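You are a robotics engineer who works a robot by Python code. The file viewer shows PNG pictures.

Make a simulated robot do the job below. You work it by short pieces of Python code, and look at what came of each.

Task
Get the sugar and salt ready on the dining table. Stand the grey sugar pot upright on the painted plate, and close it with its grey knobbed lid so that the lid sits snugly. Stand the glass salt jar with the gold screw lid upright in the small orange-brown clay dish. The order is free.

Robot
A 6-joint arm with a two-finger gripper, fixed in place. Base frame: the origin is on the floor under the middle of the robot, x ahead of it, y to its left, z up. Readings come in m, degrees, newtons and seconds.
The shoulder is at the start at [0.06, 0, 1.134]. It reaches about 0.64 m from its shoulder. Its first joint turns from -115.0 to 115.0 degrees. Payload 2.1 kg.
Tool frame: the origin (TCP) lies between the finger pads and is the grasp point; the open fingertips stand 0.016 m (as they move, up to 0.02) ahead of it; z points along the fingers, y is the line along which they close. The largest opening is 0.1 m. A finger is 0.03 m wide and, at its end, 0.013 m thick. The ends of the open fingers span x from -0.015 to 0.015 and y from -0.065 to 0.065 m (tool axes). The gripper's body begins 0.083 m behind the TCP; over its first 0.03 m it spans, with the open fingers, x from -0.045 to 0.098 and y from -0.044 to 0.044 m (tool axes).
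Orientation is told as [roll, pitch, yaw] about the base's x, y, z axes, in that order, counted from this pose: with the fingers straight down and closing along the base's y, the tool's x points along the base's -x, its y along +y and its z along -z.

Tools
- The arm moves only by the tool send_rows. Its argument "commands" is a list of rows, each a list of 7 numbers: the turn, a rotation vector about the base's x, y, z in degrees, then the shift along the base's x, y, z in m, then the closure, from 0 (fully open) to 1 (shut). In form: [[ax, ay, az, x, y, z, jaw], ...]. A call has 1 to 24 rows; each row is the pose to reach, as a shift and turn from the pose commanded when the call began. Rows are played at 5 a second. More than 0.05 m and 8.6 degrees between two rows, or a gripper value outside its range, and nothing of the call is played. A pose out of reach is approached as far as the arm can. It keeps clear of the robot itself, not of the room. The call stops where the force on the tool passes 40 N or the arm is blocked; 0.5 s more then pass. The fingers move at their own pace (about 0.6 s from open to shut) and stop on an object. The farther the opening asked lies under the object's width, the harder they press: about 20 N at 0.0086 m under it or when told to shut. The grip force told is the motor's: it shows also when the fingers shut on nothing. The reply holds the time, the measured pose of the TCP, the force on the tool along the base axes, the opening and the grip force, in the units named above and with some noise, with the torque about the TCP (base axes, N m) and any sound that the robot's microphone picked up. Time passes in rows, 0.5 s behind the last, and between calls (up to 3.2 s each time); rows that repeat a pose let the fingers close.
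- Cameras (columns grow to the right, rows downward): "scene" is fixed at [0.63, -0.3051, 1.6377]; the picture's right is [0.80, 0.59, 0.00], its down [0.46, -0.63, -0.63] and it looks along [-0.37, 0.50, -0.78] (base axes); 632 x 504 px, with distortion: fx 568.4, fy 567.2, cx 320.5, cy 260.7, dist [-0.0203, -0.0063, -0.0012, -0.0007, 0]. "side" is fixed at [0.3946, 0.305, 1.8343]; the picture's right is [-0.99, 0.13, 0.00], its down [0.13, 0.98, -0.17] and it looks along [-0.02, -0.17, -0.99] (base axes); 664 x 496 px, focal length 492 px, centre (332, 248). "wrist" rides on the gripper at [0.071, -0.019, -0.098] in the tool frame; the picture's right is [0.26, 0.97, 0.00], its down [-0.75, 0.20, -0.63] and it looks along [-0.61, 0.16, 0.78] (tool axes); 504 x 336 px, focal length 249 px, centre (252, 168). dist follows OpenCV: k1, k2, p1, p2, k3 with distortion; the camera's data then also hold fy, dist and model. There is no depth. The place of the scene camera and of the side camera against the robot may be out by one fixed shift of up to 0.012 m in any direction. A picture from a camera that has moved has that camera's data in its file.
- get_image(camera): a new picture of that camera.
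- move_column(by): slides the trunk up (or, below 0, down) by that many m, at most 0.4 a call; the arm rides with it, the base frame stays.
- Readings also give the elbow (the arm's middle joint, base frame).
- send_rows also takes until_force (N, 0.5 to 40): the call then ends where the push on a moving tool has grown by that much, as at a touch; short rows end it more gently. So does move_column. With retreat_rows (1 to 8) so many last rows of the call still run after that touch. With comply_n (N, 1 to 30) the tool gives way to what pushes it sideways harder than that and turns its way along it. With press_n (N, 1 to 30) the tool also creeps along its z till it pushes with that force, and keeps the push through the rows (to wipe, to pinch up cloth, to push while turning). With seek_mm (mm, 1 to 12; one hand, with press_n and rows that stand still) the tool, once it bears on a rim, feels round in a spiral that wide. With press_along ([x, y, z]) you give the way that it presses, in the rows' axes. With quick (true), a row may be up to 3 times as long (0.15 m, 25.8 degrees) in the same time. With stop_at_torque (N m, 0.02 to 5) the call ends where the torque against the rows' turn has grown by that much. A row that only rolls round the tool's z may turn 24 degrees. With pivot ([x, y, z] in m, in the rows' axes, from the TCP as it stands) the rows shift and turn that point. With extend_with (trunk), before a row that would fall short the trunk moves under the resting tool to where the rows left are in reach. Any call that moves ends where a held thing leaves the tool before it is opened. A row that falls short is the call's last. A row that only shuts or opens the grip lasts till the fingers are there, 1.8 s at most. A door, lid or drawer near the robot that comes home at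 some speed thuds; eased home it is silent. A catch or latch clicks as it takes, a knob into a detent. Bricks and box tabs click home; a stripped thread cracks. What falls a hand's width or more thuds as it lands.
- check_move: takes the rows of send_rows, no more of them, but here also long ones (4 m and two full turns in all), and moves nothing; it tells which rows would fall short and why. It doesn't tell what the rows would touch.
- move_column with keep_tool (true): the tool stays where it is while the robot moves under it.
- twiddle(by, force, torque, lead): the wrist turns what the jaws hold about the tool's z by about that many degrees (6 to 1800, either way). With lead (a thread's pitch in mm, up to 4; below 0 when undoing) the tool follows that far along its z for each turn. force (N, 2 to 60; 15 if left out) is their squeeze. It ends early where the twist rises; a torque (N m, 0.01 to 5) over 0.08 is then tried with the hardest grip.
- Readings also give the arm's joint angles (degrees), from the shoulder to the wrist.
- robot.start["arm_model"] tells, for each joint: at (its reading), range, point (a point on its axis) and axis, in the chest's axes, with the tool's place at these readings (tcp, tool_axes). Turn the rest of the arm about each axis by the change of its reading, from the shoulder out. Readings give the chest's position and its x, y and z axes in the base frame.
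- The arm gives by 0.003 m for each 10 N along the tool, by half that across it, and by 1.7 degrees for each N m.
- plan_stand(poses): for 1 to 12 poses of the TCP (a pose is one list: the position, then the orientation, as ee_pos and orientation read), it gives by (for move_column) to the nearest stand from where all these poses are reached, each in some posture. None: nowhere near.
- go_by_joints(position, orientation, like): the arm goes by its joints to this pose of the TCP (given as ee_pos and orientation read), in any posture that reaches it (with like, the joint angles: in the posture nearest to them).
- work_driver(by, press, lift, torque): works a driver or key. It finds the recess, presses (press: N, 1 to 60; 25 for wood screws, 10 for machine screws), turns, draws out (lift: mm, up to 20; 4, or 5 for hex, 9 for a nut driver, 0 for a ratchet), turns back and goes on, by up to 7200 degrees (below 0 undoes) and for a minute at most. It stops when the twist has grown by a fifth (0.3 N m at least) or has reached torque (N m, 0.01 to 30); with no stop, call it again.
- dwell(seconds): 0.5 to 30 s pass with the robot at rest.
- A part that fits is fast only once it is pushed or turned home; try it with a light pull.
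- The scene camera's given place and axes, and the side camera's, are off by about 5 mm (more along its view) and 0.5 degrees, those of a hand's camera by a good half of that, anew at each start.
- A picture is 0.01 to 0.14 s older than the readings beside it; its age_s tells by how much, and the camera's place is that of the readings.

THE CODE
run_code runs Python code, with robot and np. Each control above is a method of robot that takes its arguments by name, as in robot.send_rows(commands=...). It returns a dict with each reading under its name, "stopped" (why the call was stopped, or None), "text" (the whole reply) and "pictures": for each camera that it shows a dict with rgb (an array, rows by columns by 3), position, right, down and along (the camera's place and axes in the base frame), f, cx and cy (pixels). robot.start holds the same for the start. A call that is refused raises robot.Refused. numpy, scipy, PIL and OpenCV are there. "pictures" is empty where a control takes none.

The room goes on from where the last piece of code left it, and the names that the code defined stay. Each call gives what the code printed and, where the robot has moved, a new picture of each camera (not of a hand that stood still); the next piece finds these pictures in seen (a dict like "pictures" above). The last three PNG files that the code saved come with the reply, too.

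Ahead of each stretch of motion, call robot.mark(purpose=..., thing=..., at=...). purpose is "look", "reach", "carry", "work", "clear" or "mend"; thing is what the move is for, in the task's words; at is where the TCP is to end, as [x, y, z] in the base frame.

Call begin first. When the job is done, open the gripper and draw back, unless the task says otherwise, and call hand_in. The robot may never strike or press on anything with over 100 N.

Request:
begin()

```text
The code runs in /workdir/runs/start0.
time_s: 0.0
ee_pos: [0.1544, 0.347, 1.0517]
orientation: [0.1, 0.2, 0.1]
ft_force: [0.1, -0.7, -0.5]
wrist_torque: [0.01, -0.02, -0.01]
finger_gap: 0.1001
grip_force: 0.0
joint angles: [-74.8, 37.0, 0.0, 66.7, 0.1, 76.2, 74.7]
elbow: [0.0999, 0.1516, 1.2907]
trunk travel left (down, up): [-0.769, 0.221]
chest position: [0.0005, 0.0015, 1.1336]
chest axes: [[1.0, -0.0004, 0.0], [0.0004, 1.0, -0.0003], [0.0, 0.0003, 1.0]]
at 0 s; pictures: scene, wrist, side
```

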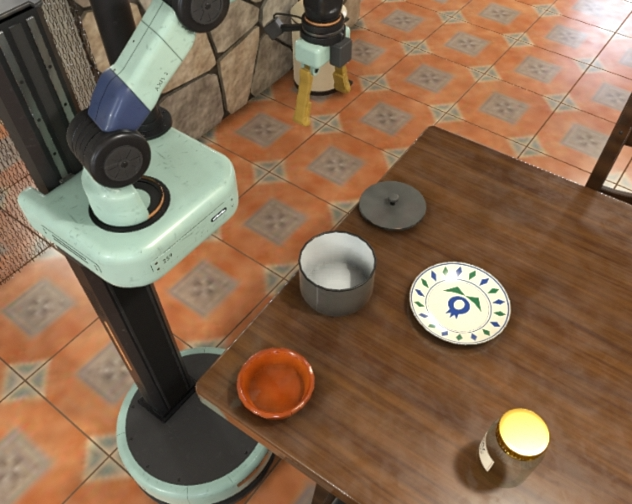

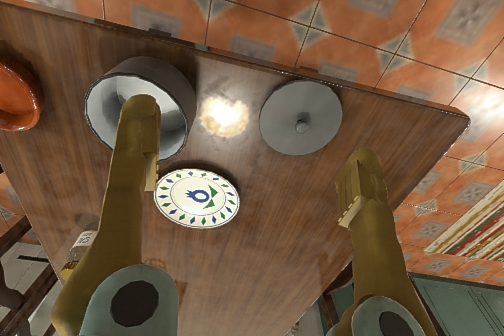

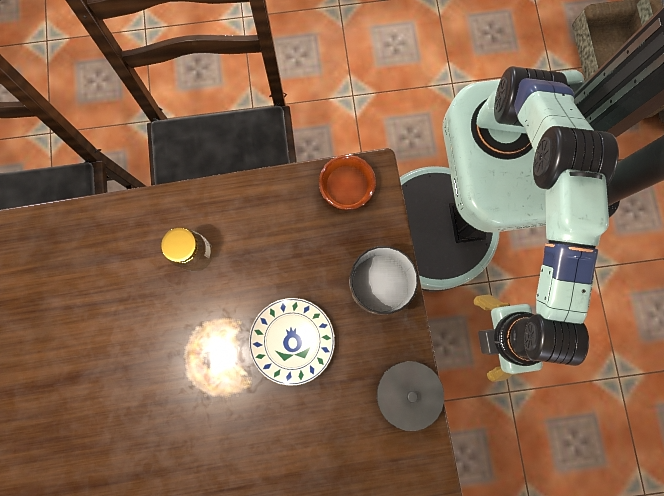

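```python
import cv2, json
from PIL import Image
S=robot.start
print(S.keys())
print(S['text'])
print(json.dumps(S['arm_model'],default=lambda o:np.asarray(o).tolist()))
for k,p in S['pictures'].items():
    print(k,{a:(b if a!='rgb' else b.shape) for a,b in p.items()})
def crop(p,box,s,name):
    im=Image.fromarray(np.asarray(p['rgb']).astype(np.uint8)).crop(box)
    im=im.resize((im.width*s,im.height*s),Image.BICUBIC); im.save(name); return im
P=S['pictures']
crop(P['scene'],(220,160,580,504),3,'a.png')
crop(P['side'],(140,130,470,450),3,'b.png')
crop(P['wrist'],(0,0,504,336),2,'c.png')
```

```text
dict_keys(['stopped', 'text', 'time_s', 'ee_pos', 'orientation', 'ft_force', 'wrist_torque', 'finger_gap', 'grip_force', 'joint angles', 'elbow', 'trunk travel left (down, up)', 'chest position', 'chest axes', 'pictures', 'arm_model'])
time_s: 0.0
ee_pos: [0.1544, 0.347, 1.0517]
orientation: [0.1, 0.2, 0.1]
ft_force: [0.1, -0.7, -0.5]
wrist_torque: [0.01, -0.02, -0.01]
finger_gap: 0.1001
grip_force: 0.0
joint angles: [-74.8, 37.0, 0.0, 66.7, 0.1, 76.2, 74.7]
elbow: [0.0999, 0.1516, 1.2907]
trunk travel left (down, up): [-0.769, 0.221]
chest position: [0.0005, 0.0015, 1.1336]
chest axes: [[1.0, -0.0004, 0.0], [0.0004, 1.0, -0.0003], [0.0, 0.0003, 1.0]]
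{"at": [-74.79, 37.05, 0.0, 66.71, 0.1, 76.18, 74.67], "range": [[-112.0, 112.0], [-18.0, 155.0], [0.0, 0.0], [2.0, 147.0], [-164.0, 164.0], [-115.0, 115.0], [-172.0, 172.0]], "point": [[0.06, -0.0003, -0.1], [0.06, -0.0004, 0.0], [0.0704, 0.0377, 0.0523], [0.1008, 0.1497, 0.1563], [0.1191, 0.217, 0.1701], [0.1541, 0.3455, 0.1376], [0.154, 0.3457, 0.0676]], "axis": [[0.0, 0.0003, -1.0], [-0.965, 0.2623, 0.0001], [0.0, 0.0, 0.0], [-0.965, 0.2623, 0.0001], [0.2548, 0.9373, -0.2376], [-0.9649, 0.2627, 0.0018], [-0.0014, 0.0017, -1.0]], "slides": [false, false, false, false, false, false, false], "tcp": [0.1538, 0.3459, -0.0824], "tool_axes": [[-1.0, -0.0016, 0.0014], [-0.0016, 1.0, 0.0017], [-0.0014, 0.0017, -1.0]]}
scene {'position': array([ 0.63  , -0.3051,  1.6377]), 'right': array([0.804 , 0.5946, 0.    ]), 'down': array([ 0.4636, -0.6269, -0.6262]), 'along': array([-0.3723,  0.5034, -0.7797]), 'f': 568.4, 'cx': 320.5, 'cy': 260.7, 'fy': 567.2, 'dist': array([-0.0203, -0.0063, -0.0012, -0.0007,  0.    ]), 'model': 'radial', 'age_s': 0.038, 'rgb': (504, 632, 3)}
wrist {'position': array([0.083 , 0.3272, 1.1501]), 'right': array([-2.598e-01,  9.657e-01,  7.000e-04]), 'down': array([0.7514, 0.2017, 0.6283]), 'along': array([ 0.6066,  0.1637, -0.778 ]), 'f': 249.1, 'cx': 252.0, 'cy': 168.0, 'age_s': 0.032, 'rgb': (336, 504, 3)}
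side {'position': array([0.3946, 0.305 , 1.8343]), 'right': array([-0.9916,  0.1296,  0.    ]), 'down': array([ 0.1277,  0.9769, -0.1712]), 'along': array([-0.0222, -0.1698, -0.9852]), 'f': 492.2, 'cx': 332.0, 'cy': 248.0, 'age_s': 0.037, 'rgb': (496, 664, 3)}
at 0 s; pictures: a.png, b.png, c.png
```

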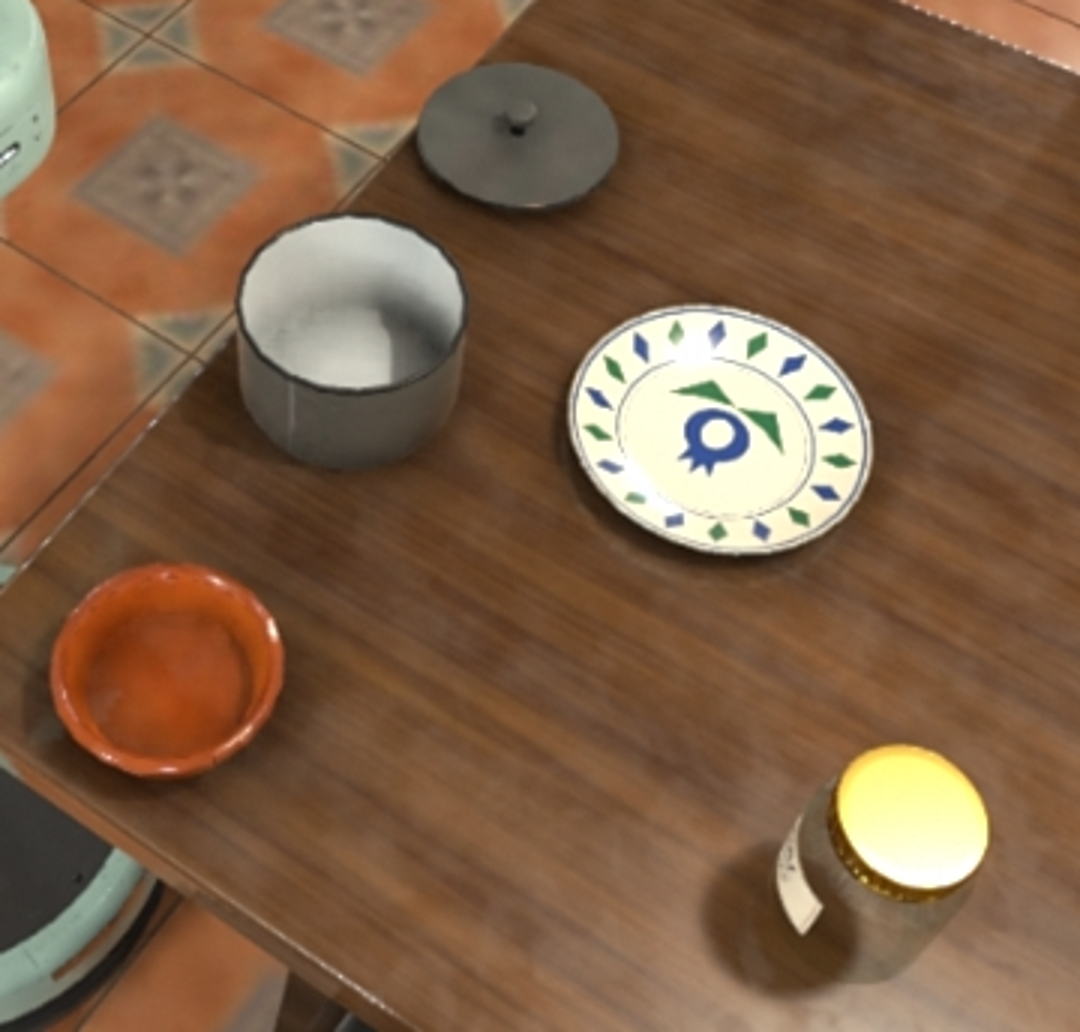

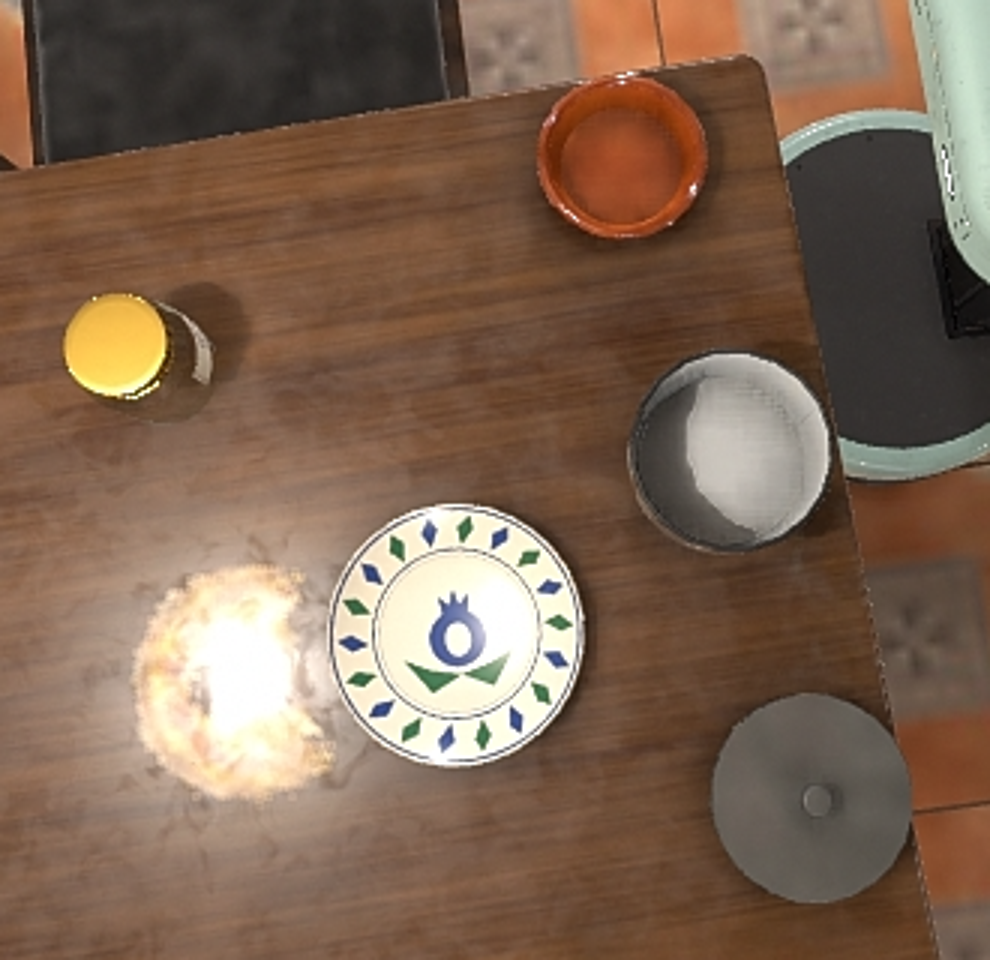

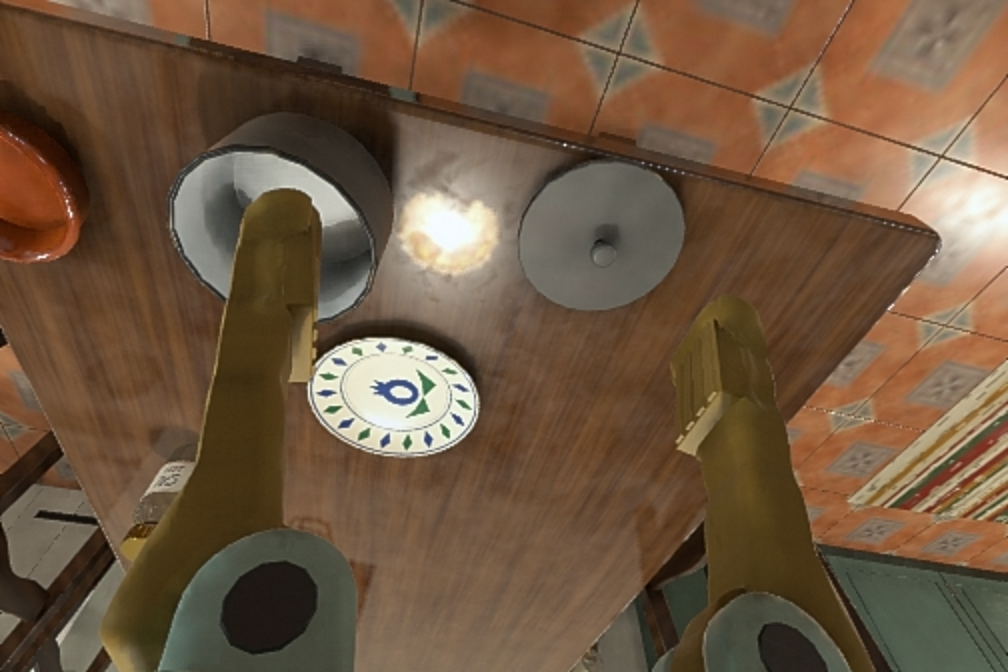

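```python
from scipy.optimize import least_squares
from scipy.spatial.transform import Rotation as Rot
from PIL import ImageDraw
def axes(p): return np.array([p['right'],p['down'],p['along']])
def proj(p,X):
    X=np.atleast_2d(X); c=(X-p['position'])@axes(p).T
    x=c[:,0]/c[:,2]; y=c[:,1]/c[:,2]
    if 'dist' in p:
        k1,k2,p1,p2,k3=p['dist']; r2=x*x+y*y; g=1+k1*r2+k2*r2**2+k3*r2**3
        x,y=x*g+2*p1*x*y+p2*(r2+2*x*x), y*g+p1*(r2+2*y*y)+2*p2*x*y
    return np.c_[p['cx']+p['f']*x,p['cy']+p.get('fy',p['f'])*y]
def ray(p,uv):
    if 'dist' in p:
        K=np.array([[p['f'],0,p['cx']],[0,p['fy'],p['cy']],[0,0,1]])
        x,y=cv2.undistortPoints(np.array([[uv]],float),K,np.array(p['dist']))[0,0]
    else: x=(uv[0]-p['cx'])/p['f']; y=(uv[1]-p['cy'])/p['f']
    d=np.array([x,y,1])@axes(p); return d/np.linalg.norm(d)
def onz(p,uv,z):
    d=ray(p,uv); return p['position']+d*(z-p['position'][2])/d[2]
def tri(obs):
    A=np.zeros((3,3)); b=np.zeros(3)
    for p,uv in obs:
        d=ray(p,uv); M=np.eye(3)-np.outer(d,d); A+=M; b+=M@p['position']
    X=np.linalg.solve(A,b)
    return X,[np.round(proj(p,X)[0]-uv,1) for p,uv in obs]
def avg(cam,n=4):
    L=[robot.get_image(camera=cam) for _ in range(n)]
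    L=[l['pictures'][cam] for l in L]
    p=dict(L[-1]); p['rgb']=np.mean([l['rgb'] for l in L],0); return p
A0={c:avg(c) for c in ['scene','side','wrist']}
def grid(p,box,s,name=None,step=10,gamma=1.0,curves=[]):
    a=np.asarray(p['rgb'],float); a=255*(a/255)**gamma
    im=Image.fromarray(a.astype(np.uint8)).crop(box)
    im=im.resize((im.width*s,im.height*s),Image.BICUBIC); d=ImageDraw.Draw(im)
    for u in range((box[0]//step+1)*step,box[2],step):
        x=(u-box[0])*s; d.line([(x,0),(x,8)],fill='cyan'); d.text((x+2,8),str(u),fill='cyan')
    for v in range((box[1]//step+1)*step,box[3],step):
        y=(v-box[1])*s; d.line([(0,y),(8,y)],fill='cyan'); d.text((10,y-5),str(v),fill='cyan')
    for C,col in curves:
        uv=(proj(p,C)-box[:2])*s
        for q in uv: d.ellipse([q[0]-1,q[1]-1,q[0]+1,q[1]+1],fill=col)
    if name: im.save(name)
    return im
grid(A0['scene'],(290,170,440,325),7,'a.png',gamma=.7)
grid(A0['side'],(340,235,455,440),5,'b.png',gamma=.7)
grid(A0['wrist'],(245,65,355,165),9,'c.png',gamma=.7)
print(robot.get_image(camera='side')['text'])
```

```text
taken
at 0 s; pictures: a.png, b.png, c.png
```

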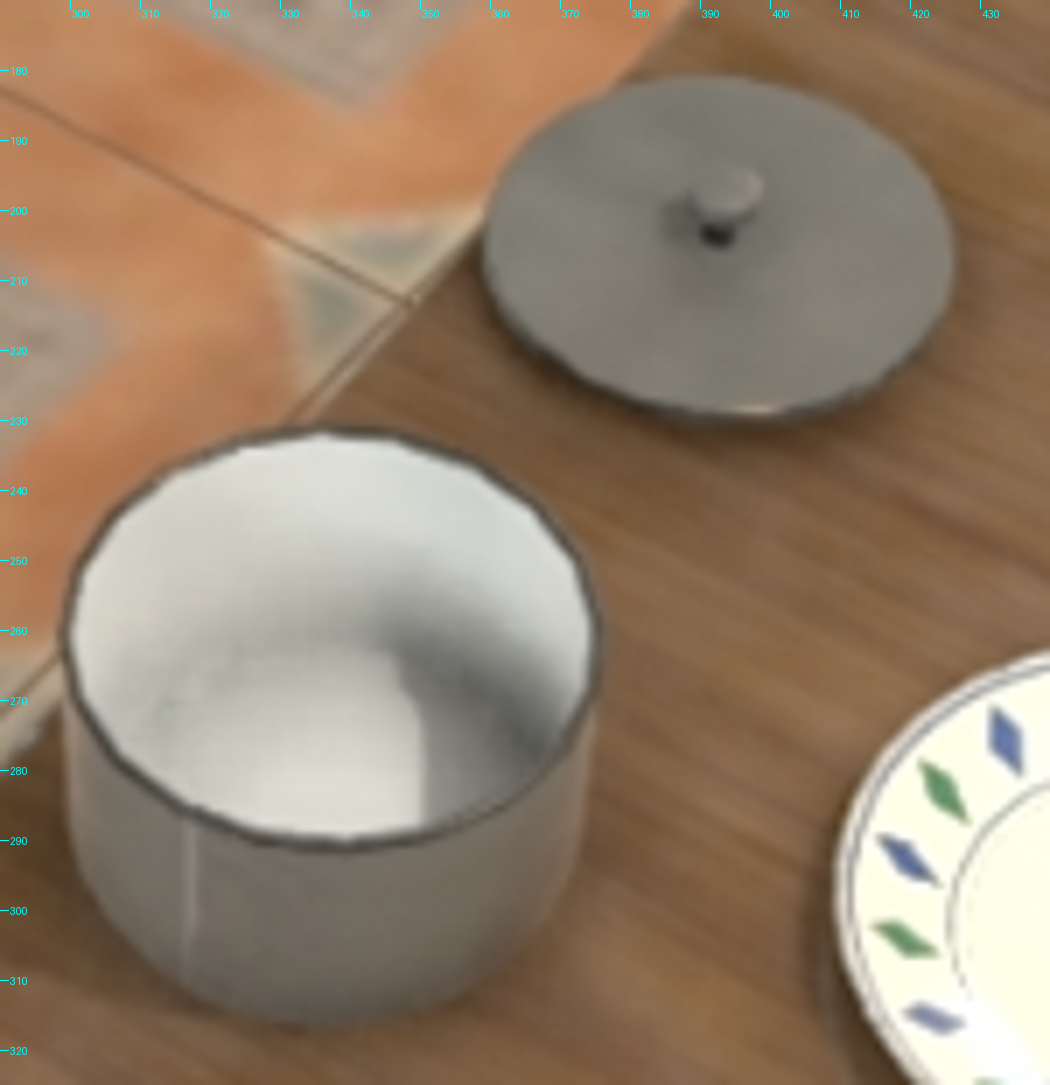

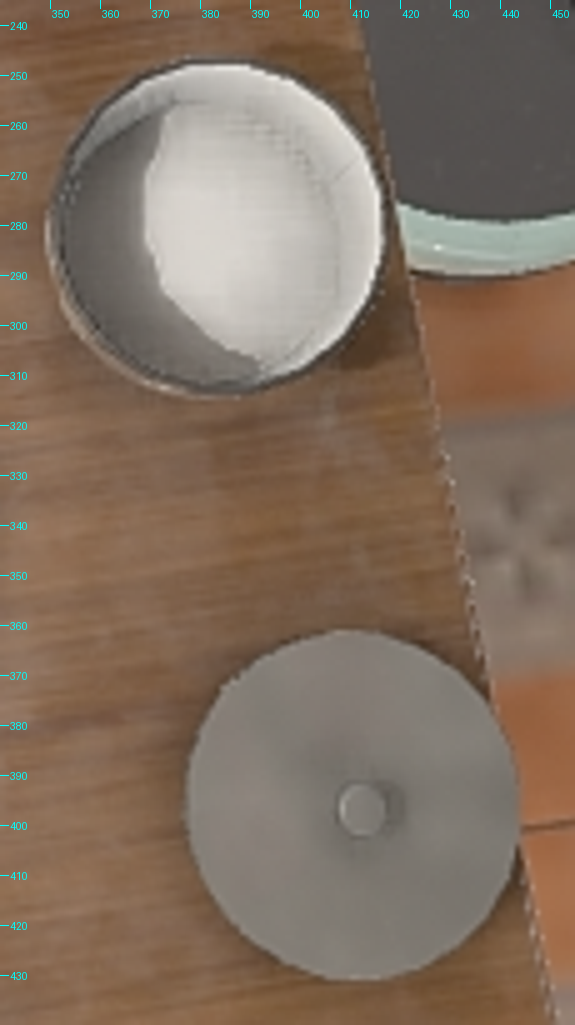

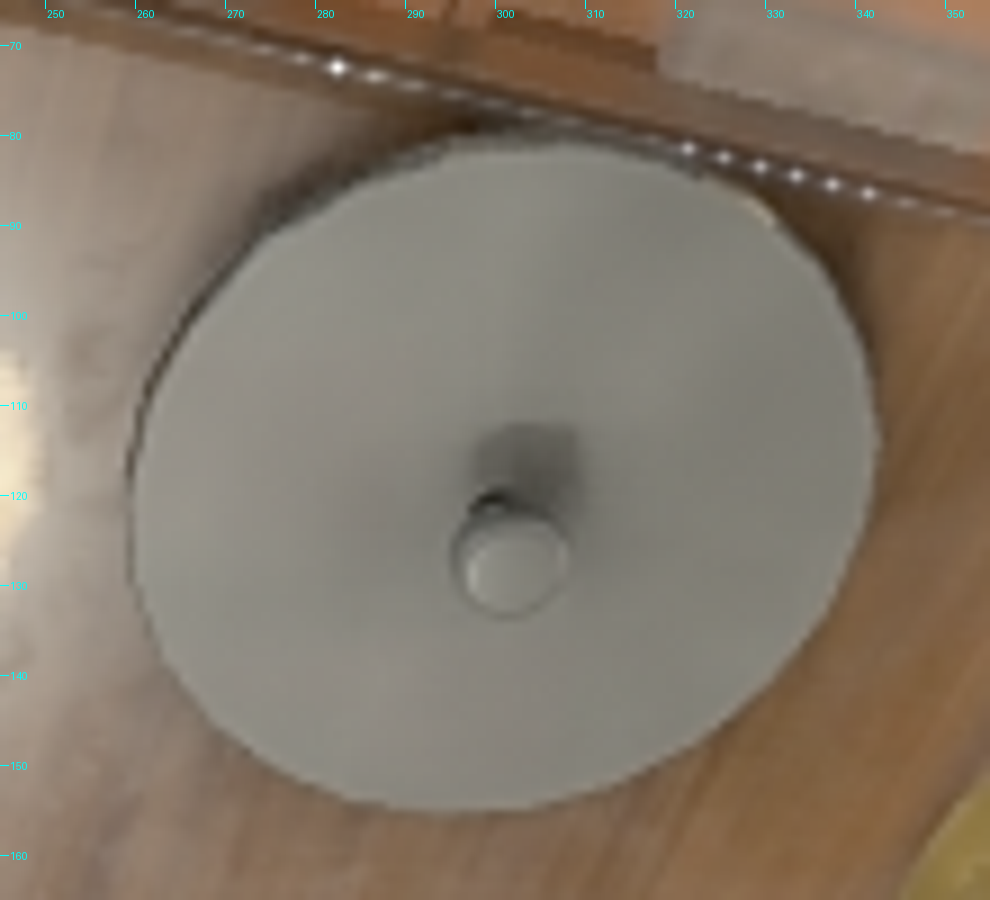

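```python
sc,sd,wr=A0['scene'],A0['side'],A0['wrist']
print('knob',tri([(sc,(393.8,196.7)),(sd,(412.3,396.8)),(wr,(301.8,127.8))]))
print('knob',tri([(sc,(393.8,196.7)),(sd,(412.3,396.8))]))
print('plate eye',tri([(sc,(220+717/3,160+433/3)),(sd,(140+458/3,130+638/3)),(wr,(200,196))]))
print('jar',tri([(sc,(220+912/3,160+817/3)),(sd,(140+116/3,130+345/3))]))
print('dish',tri([(sc,(220+168/3,160+668/3)),(sd,(140+622/3,130+156/3))]))
print('pot',tri([(sc,(337.3,261)),(sd,(384,279.5))]))
print('corner',tri([(sc,(197,389)),(sd,(393,149))]))
print('corner',tri([(sc,(431,126)),(wr,(470,119))]))
grid(sc,(400,255,520,355),8,'a.png')
grid(sd,(240,290,345,395),8,'b.png')
grid(wr,(145,160,250,235),9,'c.png')
```

```text
knob (array([0.25250661, 0.45256603, 0.80939563]), [array([-1.8,  0.2]), array([-0.6,  1.4]), array([-0.6,  0.8])])
knob (array([0.25428116, 0.45042427, 0.81371251]), [array([-1.4, -0.3]), array([-1.3,  0.7])])
plate eye (array([0.48124973, 0.31732467, 0.77424804]), [array([-2.1,  0.6]), array([-0.6,  2.1]), array([-1. ,  0.6])])
jar (array([0.67196414, 0.09867493, 0.89116456]), [array([-2.6, -0.5]), array([-1.7,  0.6])])
dish (array([ 0.32145514, -0.01209822,  0.80262094]), [array([-1.4, -0.4]), array([-0.9,  0.6])])
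pot (array([0.28019255, 0.21418899, 0.85878543]), [array([-1.1, -0.3]), array([-0.9,  0.5])])
corner (array([ 0.20639721, -0.08692923,  0.7639666 ]), [array([-2.6, -0.7]), array([-1.6,  1.2])])
corner (array([0.1825297 , 0.74479337, 0.76896401]), [array([-1.2,  1.9]), array([2.9, 1.9])])
at 0 s; pictures: a.png, b.png, c.png
```

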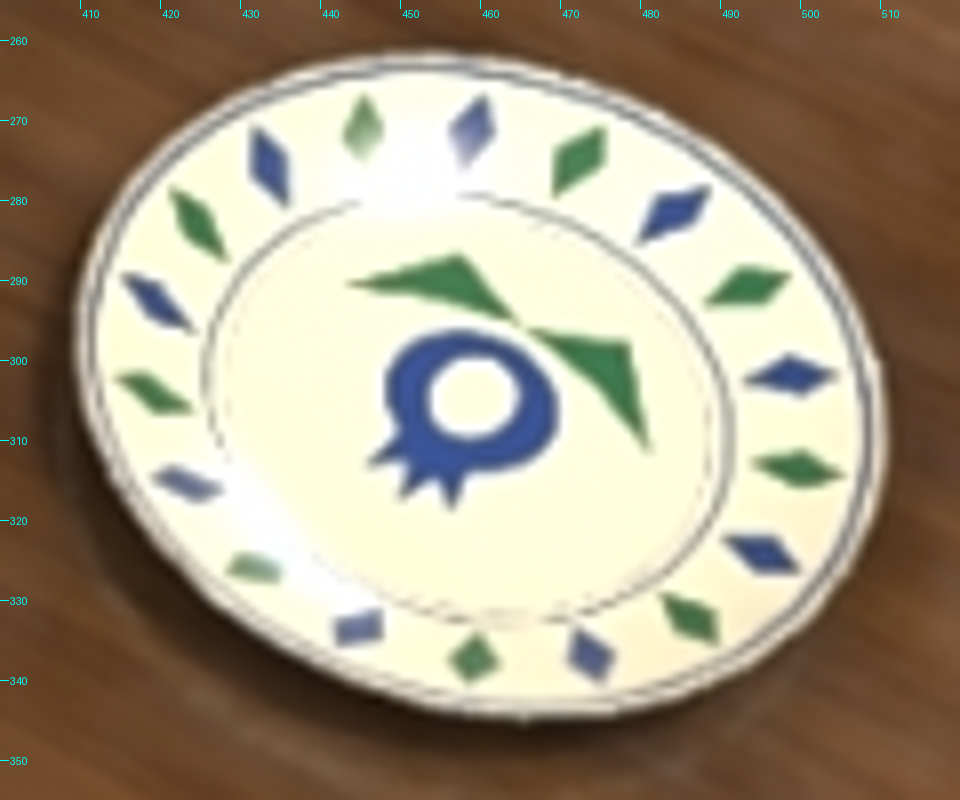

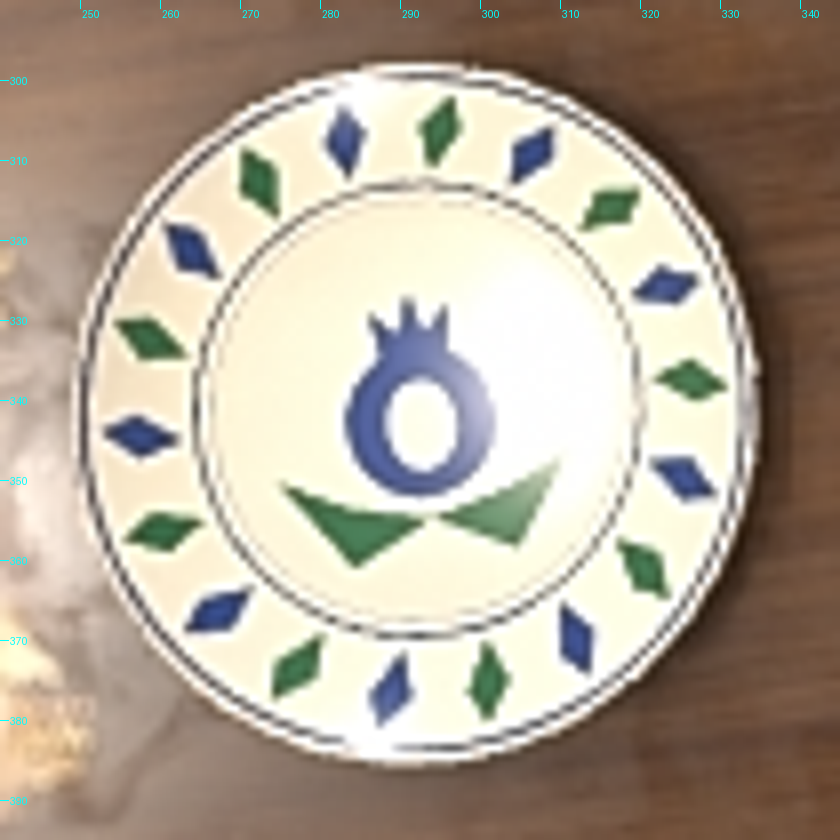

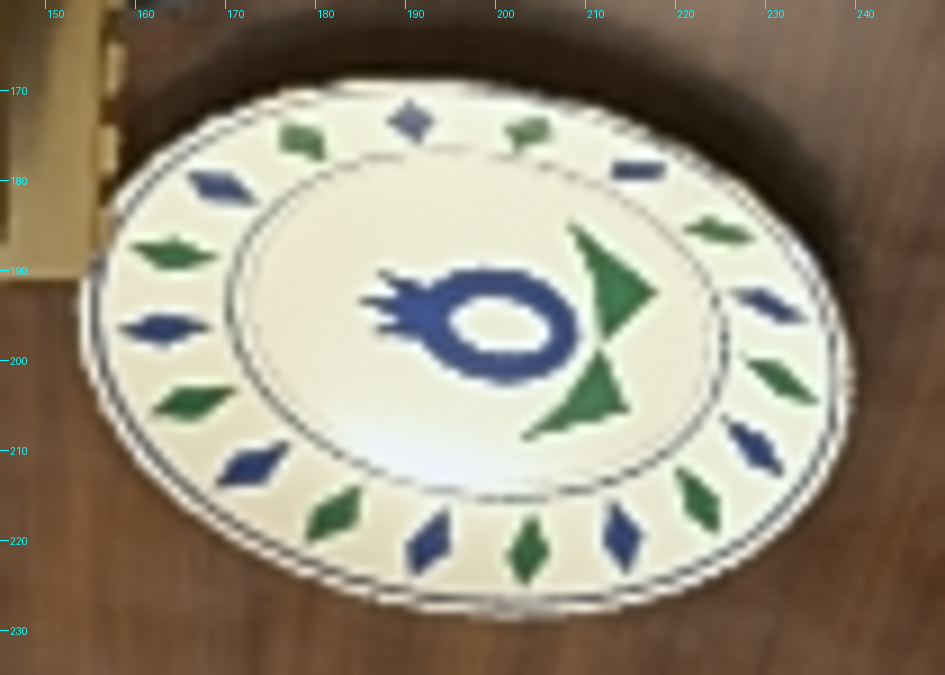

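```python
def hcat(ims,name):
    W=sum(i.width for i in ims); H=max(i.height for i in ims); o=Image.new('RGB',(W,H)); x=0
    for i in ims: o.paste(i,(x,0)); x+=i.width
    o.save(name)
hcat([grid(sc,(450,395,565,504),7,gamma=.6),grid(sd,(155,215,230,285),8,gamma=.6)],'a.png')
hcat([grid(sc,(225,335,325,435),7,gamma=.7),grid(sd,(310,140,400,220),8,gamma=.7)],'b.png')
hcat([grid(sc,(255,0,375,135),6,gamma=.7),grid(sd,(465,285,600,395),6,gamma=.7)],'c.png')
```

```text
at 0 s; pictures: a.png, b.png, c.png
```

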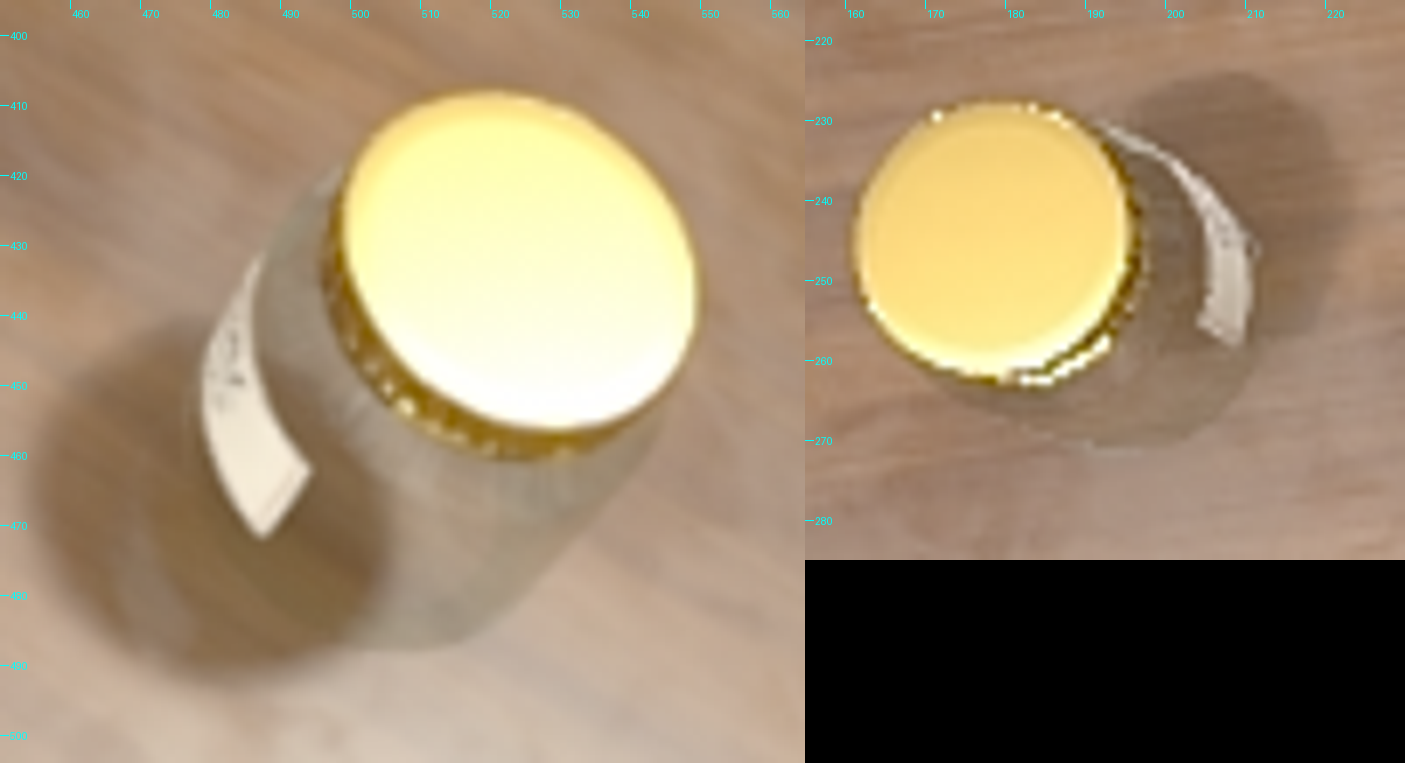

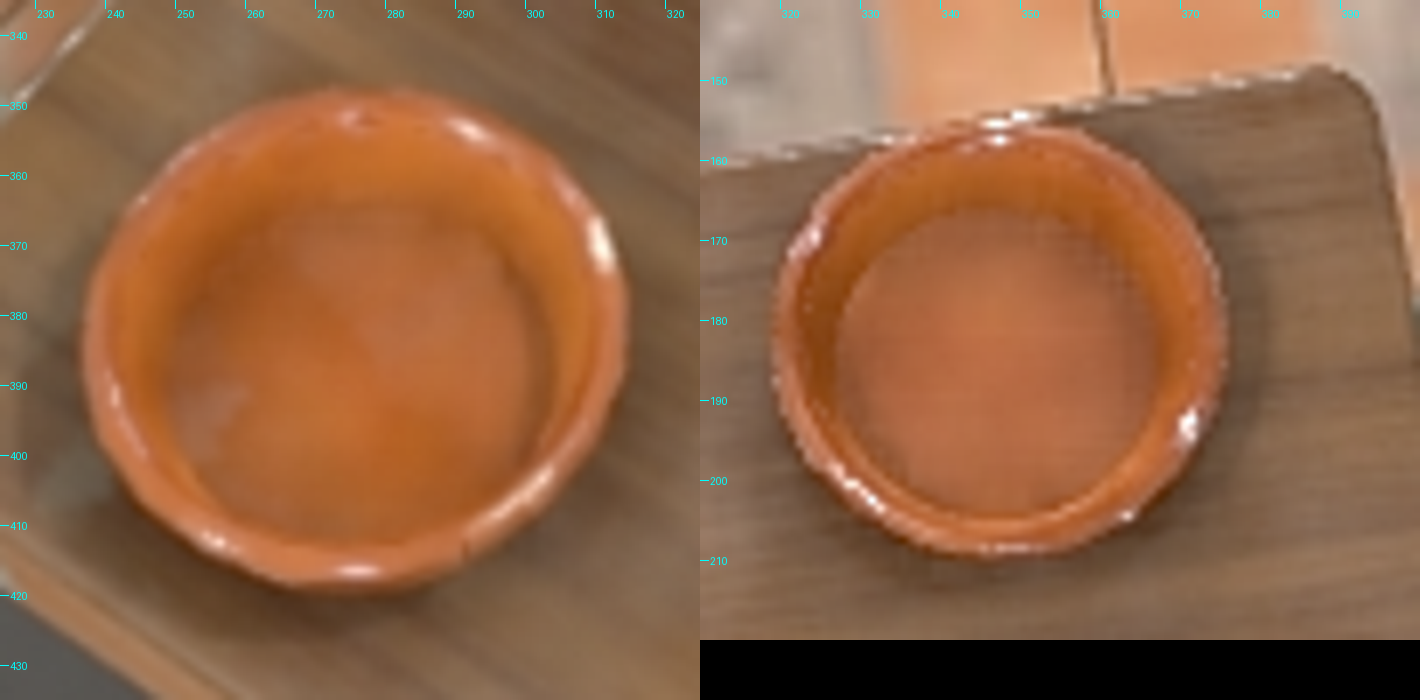

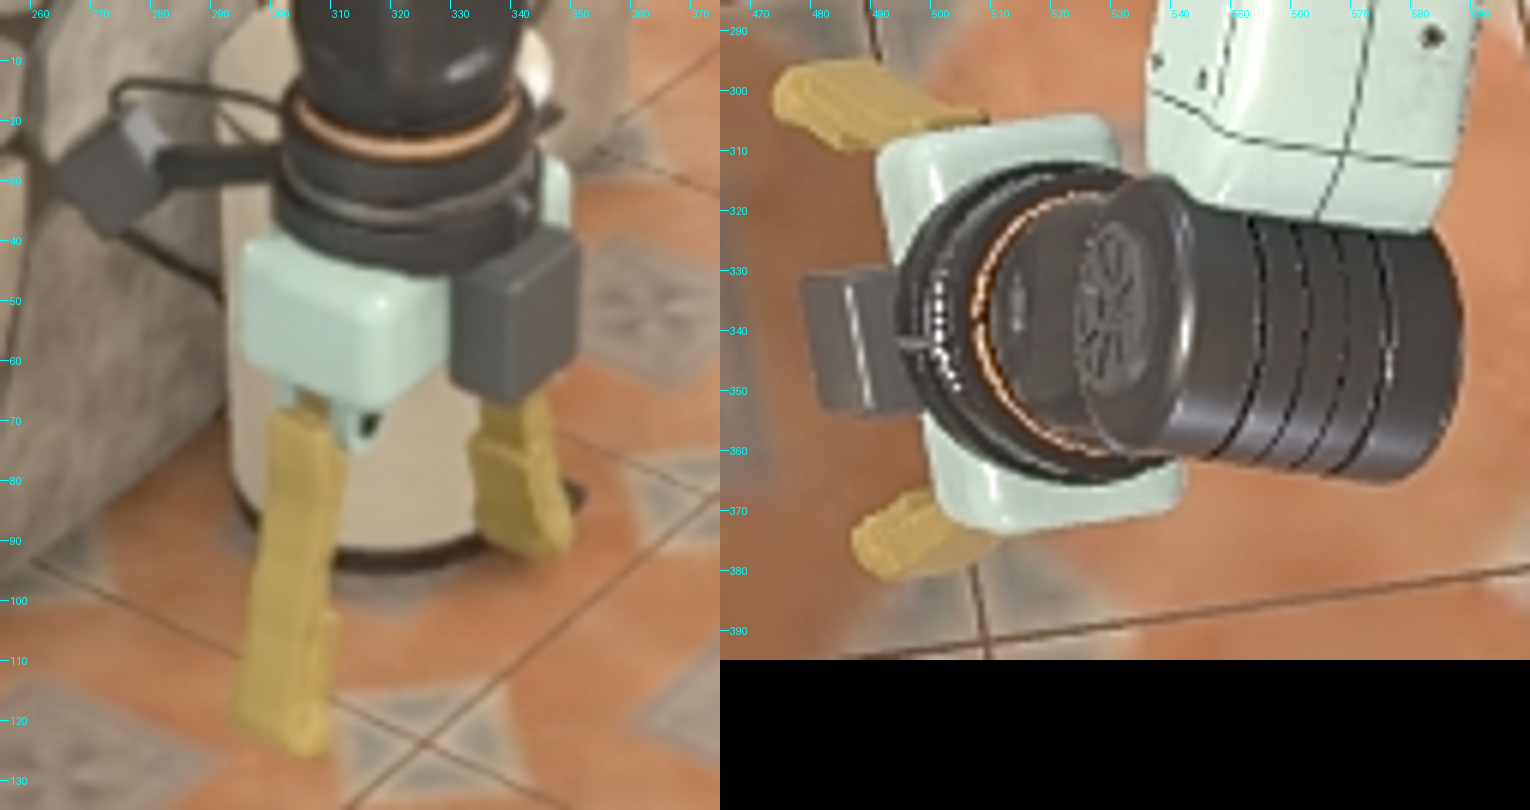

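```python
from scipy import ndimage as ndi
def circ(c,r,n=72,a0=0,a1=360):
    t=np.radians(np.linspace(a0,a1,n,endpoint=False)); return np.c_[c[0]+r*np.cos(t),c[1]+r*np.sin(t),np.full(n,c[2])]
def samp(p,uv):
    a=np.asarray(p['rgb'],float)
    return np.stack([ndi.map_coordinates(a[...,k],[uv[...,1]-.5,uv[...,0]-.5],order=3,mode='nearest') for k in range(3)],-1)
def Z(box,s,pts,off=0): return np.array([(box[0]+(x-off)/s,box[1]+y/s) for x,y in pts])
# diamonds, in order: start at the blue one next to the crown, clockwise as seen from above
D={}
D['sd']=Z((240,290),8,[(346,141),(440,130),(533,153),(611,208),(667,286),(692,381),(683,479),(644,569),(577,639),(488,681),(391,690),(297,667),(218,611),(162,531),(140,436),(150,339),(191,251),(260,181)])
D['sc']=Z((400,255),8,[(359,628),(254,568),(188,484),(153,393),(156,301),(197,223),(270,165),(363,128),(473,130),(580,160),(675,213),(749,287),(793,375),(800,469),(762,554),(691,619),(590,656),(474,658)])
D['wr']=Z((145,160),9,[(163,328),(173,254),(221,188),(302,140),(410,120),(528,132),(637,171),(718,231),(770,306),(782,381),(756,447),(700,502),(622,539),(529,551),(429,542),(334,514),(252,466),(192,402)])
for i in range(0,18,3): print(tri([(sc,D['sc'][i]),(sd,D['sd'][i]),(wr,D['wr'][i])]))
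E={}
E['pot','sc']=Z((290,170),7,[(66,635),(78,566),(115,512),(165,472),(240,442),(325,429),(410,437),(480,464),(540,510),(580,565),(597,635),(585,700),(555,755),(500,803),(430,835),(345,847),(260,838),(185,809),(120,765),(82,705)])
E['pot','sd']=Z((340,235),5,[(220,60),(300,80),(360,135),(386,220),(368,300),(310,360),(230,385),(150,370),(88,315),(57,225),(78,145),(135,84)])
E['lid','sc']=Z((290,170),7,[(483,240),(505,175),(560,118),(620,87),(700,75),(790,88),(870,125),(930,180),(956,255),(935,325),(870,382),(760,413),(660,405),(570,368),(505,305)])
E['lid','sd']=Z((340,235),5,[(350,630),(440,657),(500,725),(521,805),(500,890),(445,953),(355,980),(270,955),(208,890),(186,805),(205,720),(262,657)])
E['lid','wr']=Z((245,65),9,[(133,520),(150,400),(205,305),(275,230),(360,183),(450,153),(560,143),(660,160),(750,195),(820,262),(868,350),(880,440),(862,540),(810,640),(720,730),(600,790),(470,813),(340,800),(230,742),(160,640)])
E['dish','sc']=Z((225,335),7,[(83,345),(100,262),(150,183),(230,118),(310,92),(400,88),(490,115),(565,168),(612,235),(629,320),(612,405),(560,490),(480,556),(380,592),(280,584),(190,545),(115,460)])
E['dish','sd']=Z((310,140),8,[(772,340),(795,240),(860,165),(930,131),(1020,122),(1100,143),(1170,197),(1215,270),(1227,345),(1205,440),(1140,515),(1050,553),(960,555),(870,520),(800,440)],700)
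E['jar','sc']=Z((450,395),7,[(343,215),(358,155),(410,108),(490,90),(570,108),(640,155),(685,220),(698,290),(682,355),(630,408),(555,428),(470,408),(400,355),(355,285)])
E['jar','sd']=Z((155,215),8,[(855,245),(875,175),(925,122),(1000,102),(1070,122),(1115,170),(1131,235),(1112,300),(1060,352),(985,376),(915,355),(870,305)],805)
grid(wr,(70,45,210,175),7,'a.png',gamma=.7)
grid(wr,(0,45,60,140),8,'b.png',gamma=.7)
grid(wr,(50,205,115,295),9,'c.png',gamma=.7)
```

```text
(array([0.49231054, 0.24226076, 0.78284893]), [array([-1.7,  0.3]), array([-0.7,  2.2]), array([-1.5,  0.1])])
(array([0.42457943, 0.26893038, 0.78393671]), [array([-1.6,  0.3]), array([-0.7,  2.2]), array([-1.5,  0.1])])
(array([0.41410088, 0.34065256, 0.78513965]), [array([-1.7,  0.4]), array([-0.4,  2.1]), array([-1.3,  0.4])])
(array([0.47143883, 0.38524087, 0.78456996]), [array([-2.2,  0.4]), array([-0.8,  2.3]), array([-1.1,  0.4])])
(array([0.53904433, 0.35856183, 0.78412182]), [array([-2.3,  0.5]), array([-0.9,  2.3]), array([-1. ,  0.5])])
(array([0.549513  , 0.28696105, 0.78273603]), [array([-2.2,  0.4]), array([-0.9,  2.2]), array([-1.1,  0.3])])
at 0 s; pictures: a.png, b.png, c.png
```

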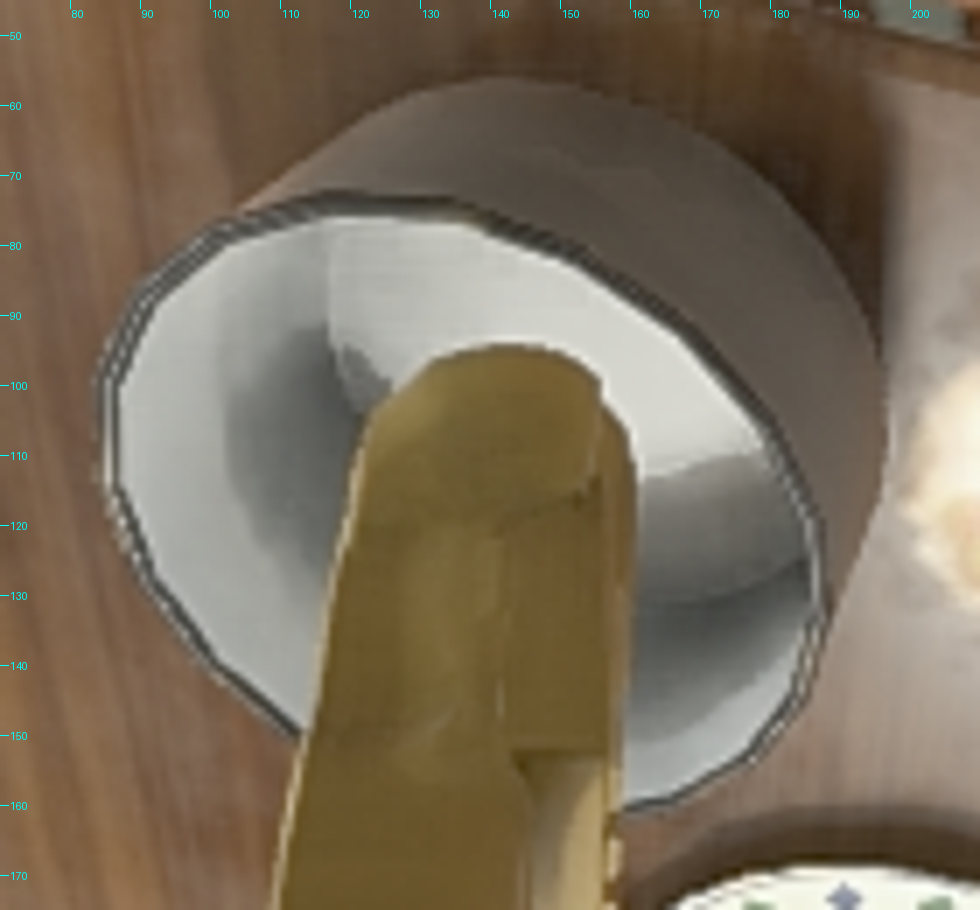

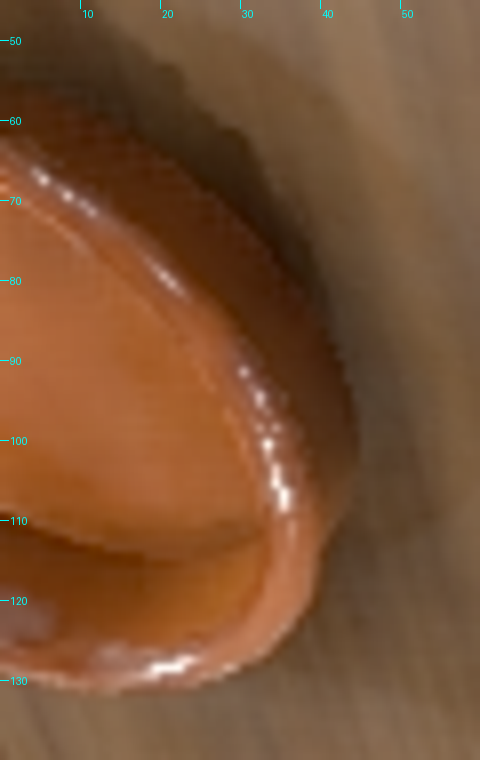

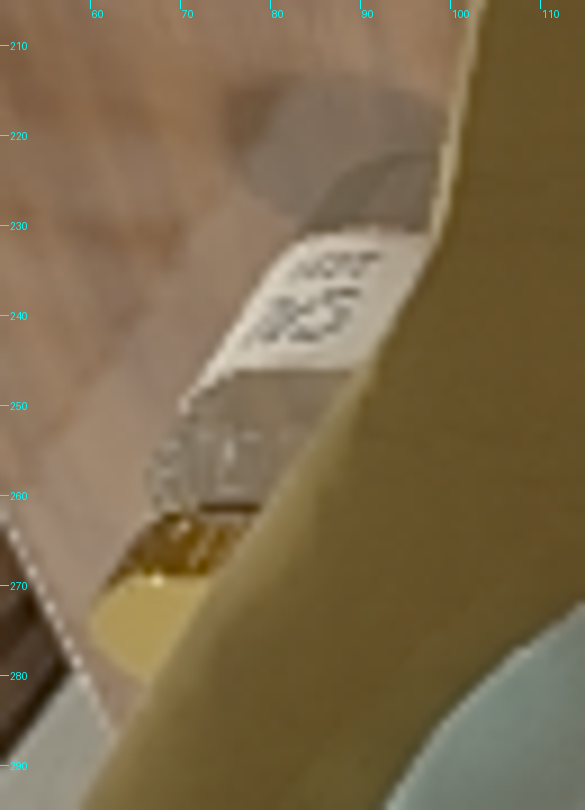

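```python
E['pot','wr']=Z((70,45),7,[(108,385),(110,485),(148,578),(210,662),(290,730),(660,803),(750,758),(800,695),(820,615),(813,525),(768,425),(688,335),(575,258),(455,212),(330,203),(222,235),(148,295)])
def adj(p,v):
    q=dict(p); R=Rot.from_rotvec(v[3:]).as_matrix()
    q['position']=p['position']+v[:3]
    for k in ('right','down','along'): q[k]=R@p[k]
    return q
def adjw(p,v):   # in the camera's own axes
    A=axes(p); return adj(p,np.r_[v[:3]@A,v[3:]@A])
def rays(p,uv):
    uv=np.atleast_2d(np.asarray(uv,float))
    if 'dist' in p:
        K=np.array([[p['f'],0,p['cx']],[0,p['fy'],p['cy']],[0,0,1]])
        xy=cv2.undistortPoints(uv[:,None,:],K,np.array(p['dist']))[:,0]
    else: xy=(uv-[p['cx'],p['cy']])/p['f']
    return np.c_[xy,np.ones(len(xy))]@axes(p)
def cres(p,uv,c,r):
    d=rays(p,uv); X=p['position']+d*((c[2]-p['position'][2])/d[:,2])[:,None]
    e=X-c; n=np.linalg.norm(e,axis=1); u=e/n[:,None]; Y=c+u*r
    t=np.c_[-u[:,1],u[:,0],0*n]
    a=proj(p,Y); b=proj(p,Y+1e-4*t)-a; b/=np.linalg.norm(b,axis=1)[:,None]
    w=uv-a; return w[:,0]*b[:,1]-w[:,1]*b[:,0]
names=['pot','lid','dish','jar']
x0=np.r_[np.zeros(21),[.28,.214,.858,.065],[.252,.452,.785,.072],[.321,-.012,.80,.06],[.672,.099,.89,.033],[.482,.314,.784,.073,np.radians(-82)],[.2525,.4525,.81]]
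K={'sc':(393.8,196.7),'sd':(412.3,396.8),'wr':(301.8,127.8)}
tcp0=np.array(S['ee_pos'])
def cams(x): return {'sc':adj(sc,x[0:6]+np.r_[x[18:21],0,0,0]),'sd':adj(sd,x[6:12]+np.r_[x[18:21],0,0,0]),'wr':adjw(wr,x[12:18])}
def res(x):
    C=cams(x); r=[]
    sg=np.r_[[.004]*3,[np.radians(.35)]*3]
    r+=[x[0:6]/sg,x[6:12]/sg,x[12:18]/(sg*.5),x[18:21]/.005]
    for (n,c),uv in E.items():
        i=21+4*names.index(n); r.append(cres(C[c],uv,x[i:i+3],x[i+3])/.6)
    pl=x[37:42]; t=pl[4]-np.arange(18)*np.radians(20); X=np.c_[pl[0]+pl[3]*np.cos(t),pl[1]+pl[3]*np.sin(t),np.full(18,pl[2])]
    for c in D: r.append((proj(C[c],X)-D[c]).ravel()/.6)
    for c in K: r.append((proj(C[c],x[42:45])[0]-K[c])/.6)
    return np.concatenate(r)
o=least_squares(res,x0,x_scale=.01); x=o.x; sdv=np.sqrt(np.diag(np.linalg.inv(o.jac.T@o.jac)))
np.set_printoptions(precision=4,suppress=True,linewidth=150)
print(np.sqrt(np.mean(o.fun**2)))
for i in (0,6,12): print(x[i:i+3],np.degrees(x[i+3:i+6]))
print(x[18:21])
for i,n in enumerate(names): print(n,x[21+4*i:25+4*i],sdv[21+4*i:25+4*i])
print('plate',x[37:42],'knob',x[42:45])
C=cams(x); X0=x.copy()
print('eye',tri([(C['sc'],(459.2,304.6)),(C['sd'],(292.7,342.9)),(C['wr'],(200.3,196.1))]))
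print('corner',tri([(C['sc'],(197,389)),(C['sd'],(393,150))]))
tips=np.array([tcp0+[a,b,-.016] for a in(-.015,.015) for b in (-.065,-.052,.052,.065)])
hcat([grid(C['sc'],(255,0,375,135),6,gamma=.7,curves=[(tips,'red')]),grid(C['sd'],(465,285,600,395),6,gamma=.7,curves=[(tips,'red')])],'c.png')
pot=x[21:25]; jar=x[33:37]; dish=x[29:33]
cv=[(circ(pot[:3],pot[3]),'red'),(circ([*pot[:2],.768],pot[3]),'lime'),(circ(jar[:3],jar[3]),'red'),(circ([*jar[:2],.768],.037),'lime'),(circ([*jar[:2],.86],.037),'blue'),(circ(dish[:3],dish[3]),'red'),(circ([*dish[:2],.775],.044),'lime')]
grid(C['sc'],(220,200,570,504),4,'a.png',step=50,gamma=.7,curves=cv)
grid(C['wr'],(0,30,250,300),4,'b.png',step=50,gamma=.7,curves=cv)
```

```text
0.4112149121057403
[-0.0009  0.0004 -0.0038] [-0.3763 -0.1461 -0.1051]
[0.0026 0.0026 0.0025] [-0.0493 -0.2095 -0.2394]
[-0.0006 -0.0003 -0.0006] [ 0.0192  0.0041 -0.0849]
[ 0.0027  0.0046 -0.002 ]
pot [0.2845 0.2189 0.8465 0.0668] [0.0023 0.0022 0.0031 0.0004]
lid [0.2589 0.4593 0.7717 0.0701] [0.0023 0.0025 0.0038 0.0005]
dish [ 0.3261 -0.0094  0.7919  0.063 ] [0.0026 0.0028 0.0037 0.0004]
jar [0.6791 0.1008 0.8849 0.034 ] [0.0039 0.0027 0.0032 0.0003]
plate [ 0.4896  0.3154  0.775   0.0733 -1.4308] knob [0.2585 0.4587 0.7934]
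eye (array([0.4895, 0.3194, 0.7645]), [array([-0.1,  0.2]), array([ 0. , -0.1]), array([0.2, 0.1])])
corner (array([ 0.2095, -0.0844,  0.7483]), [array([-1.3, -0.3]), array([-0.8,  0.6])])
at 0 s; pictures: c.png, a.png, b.png
```

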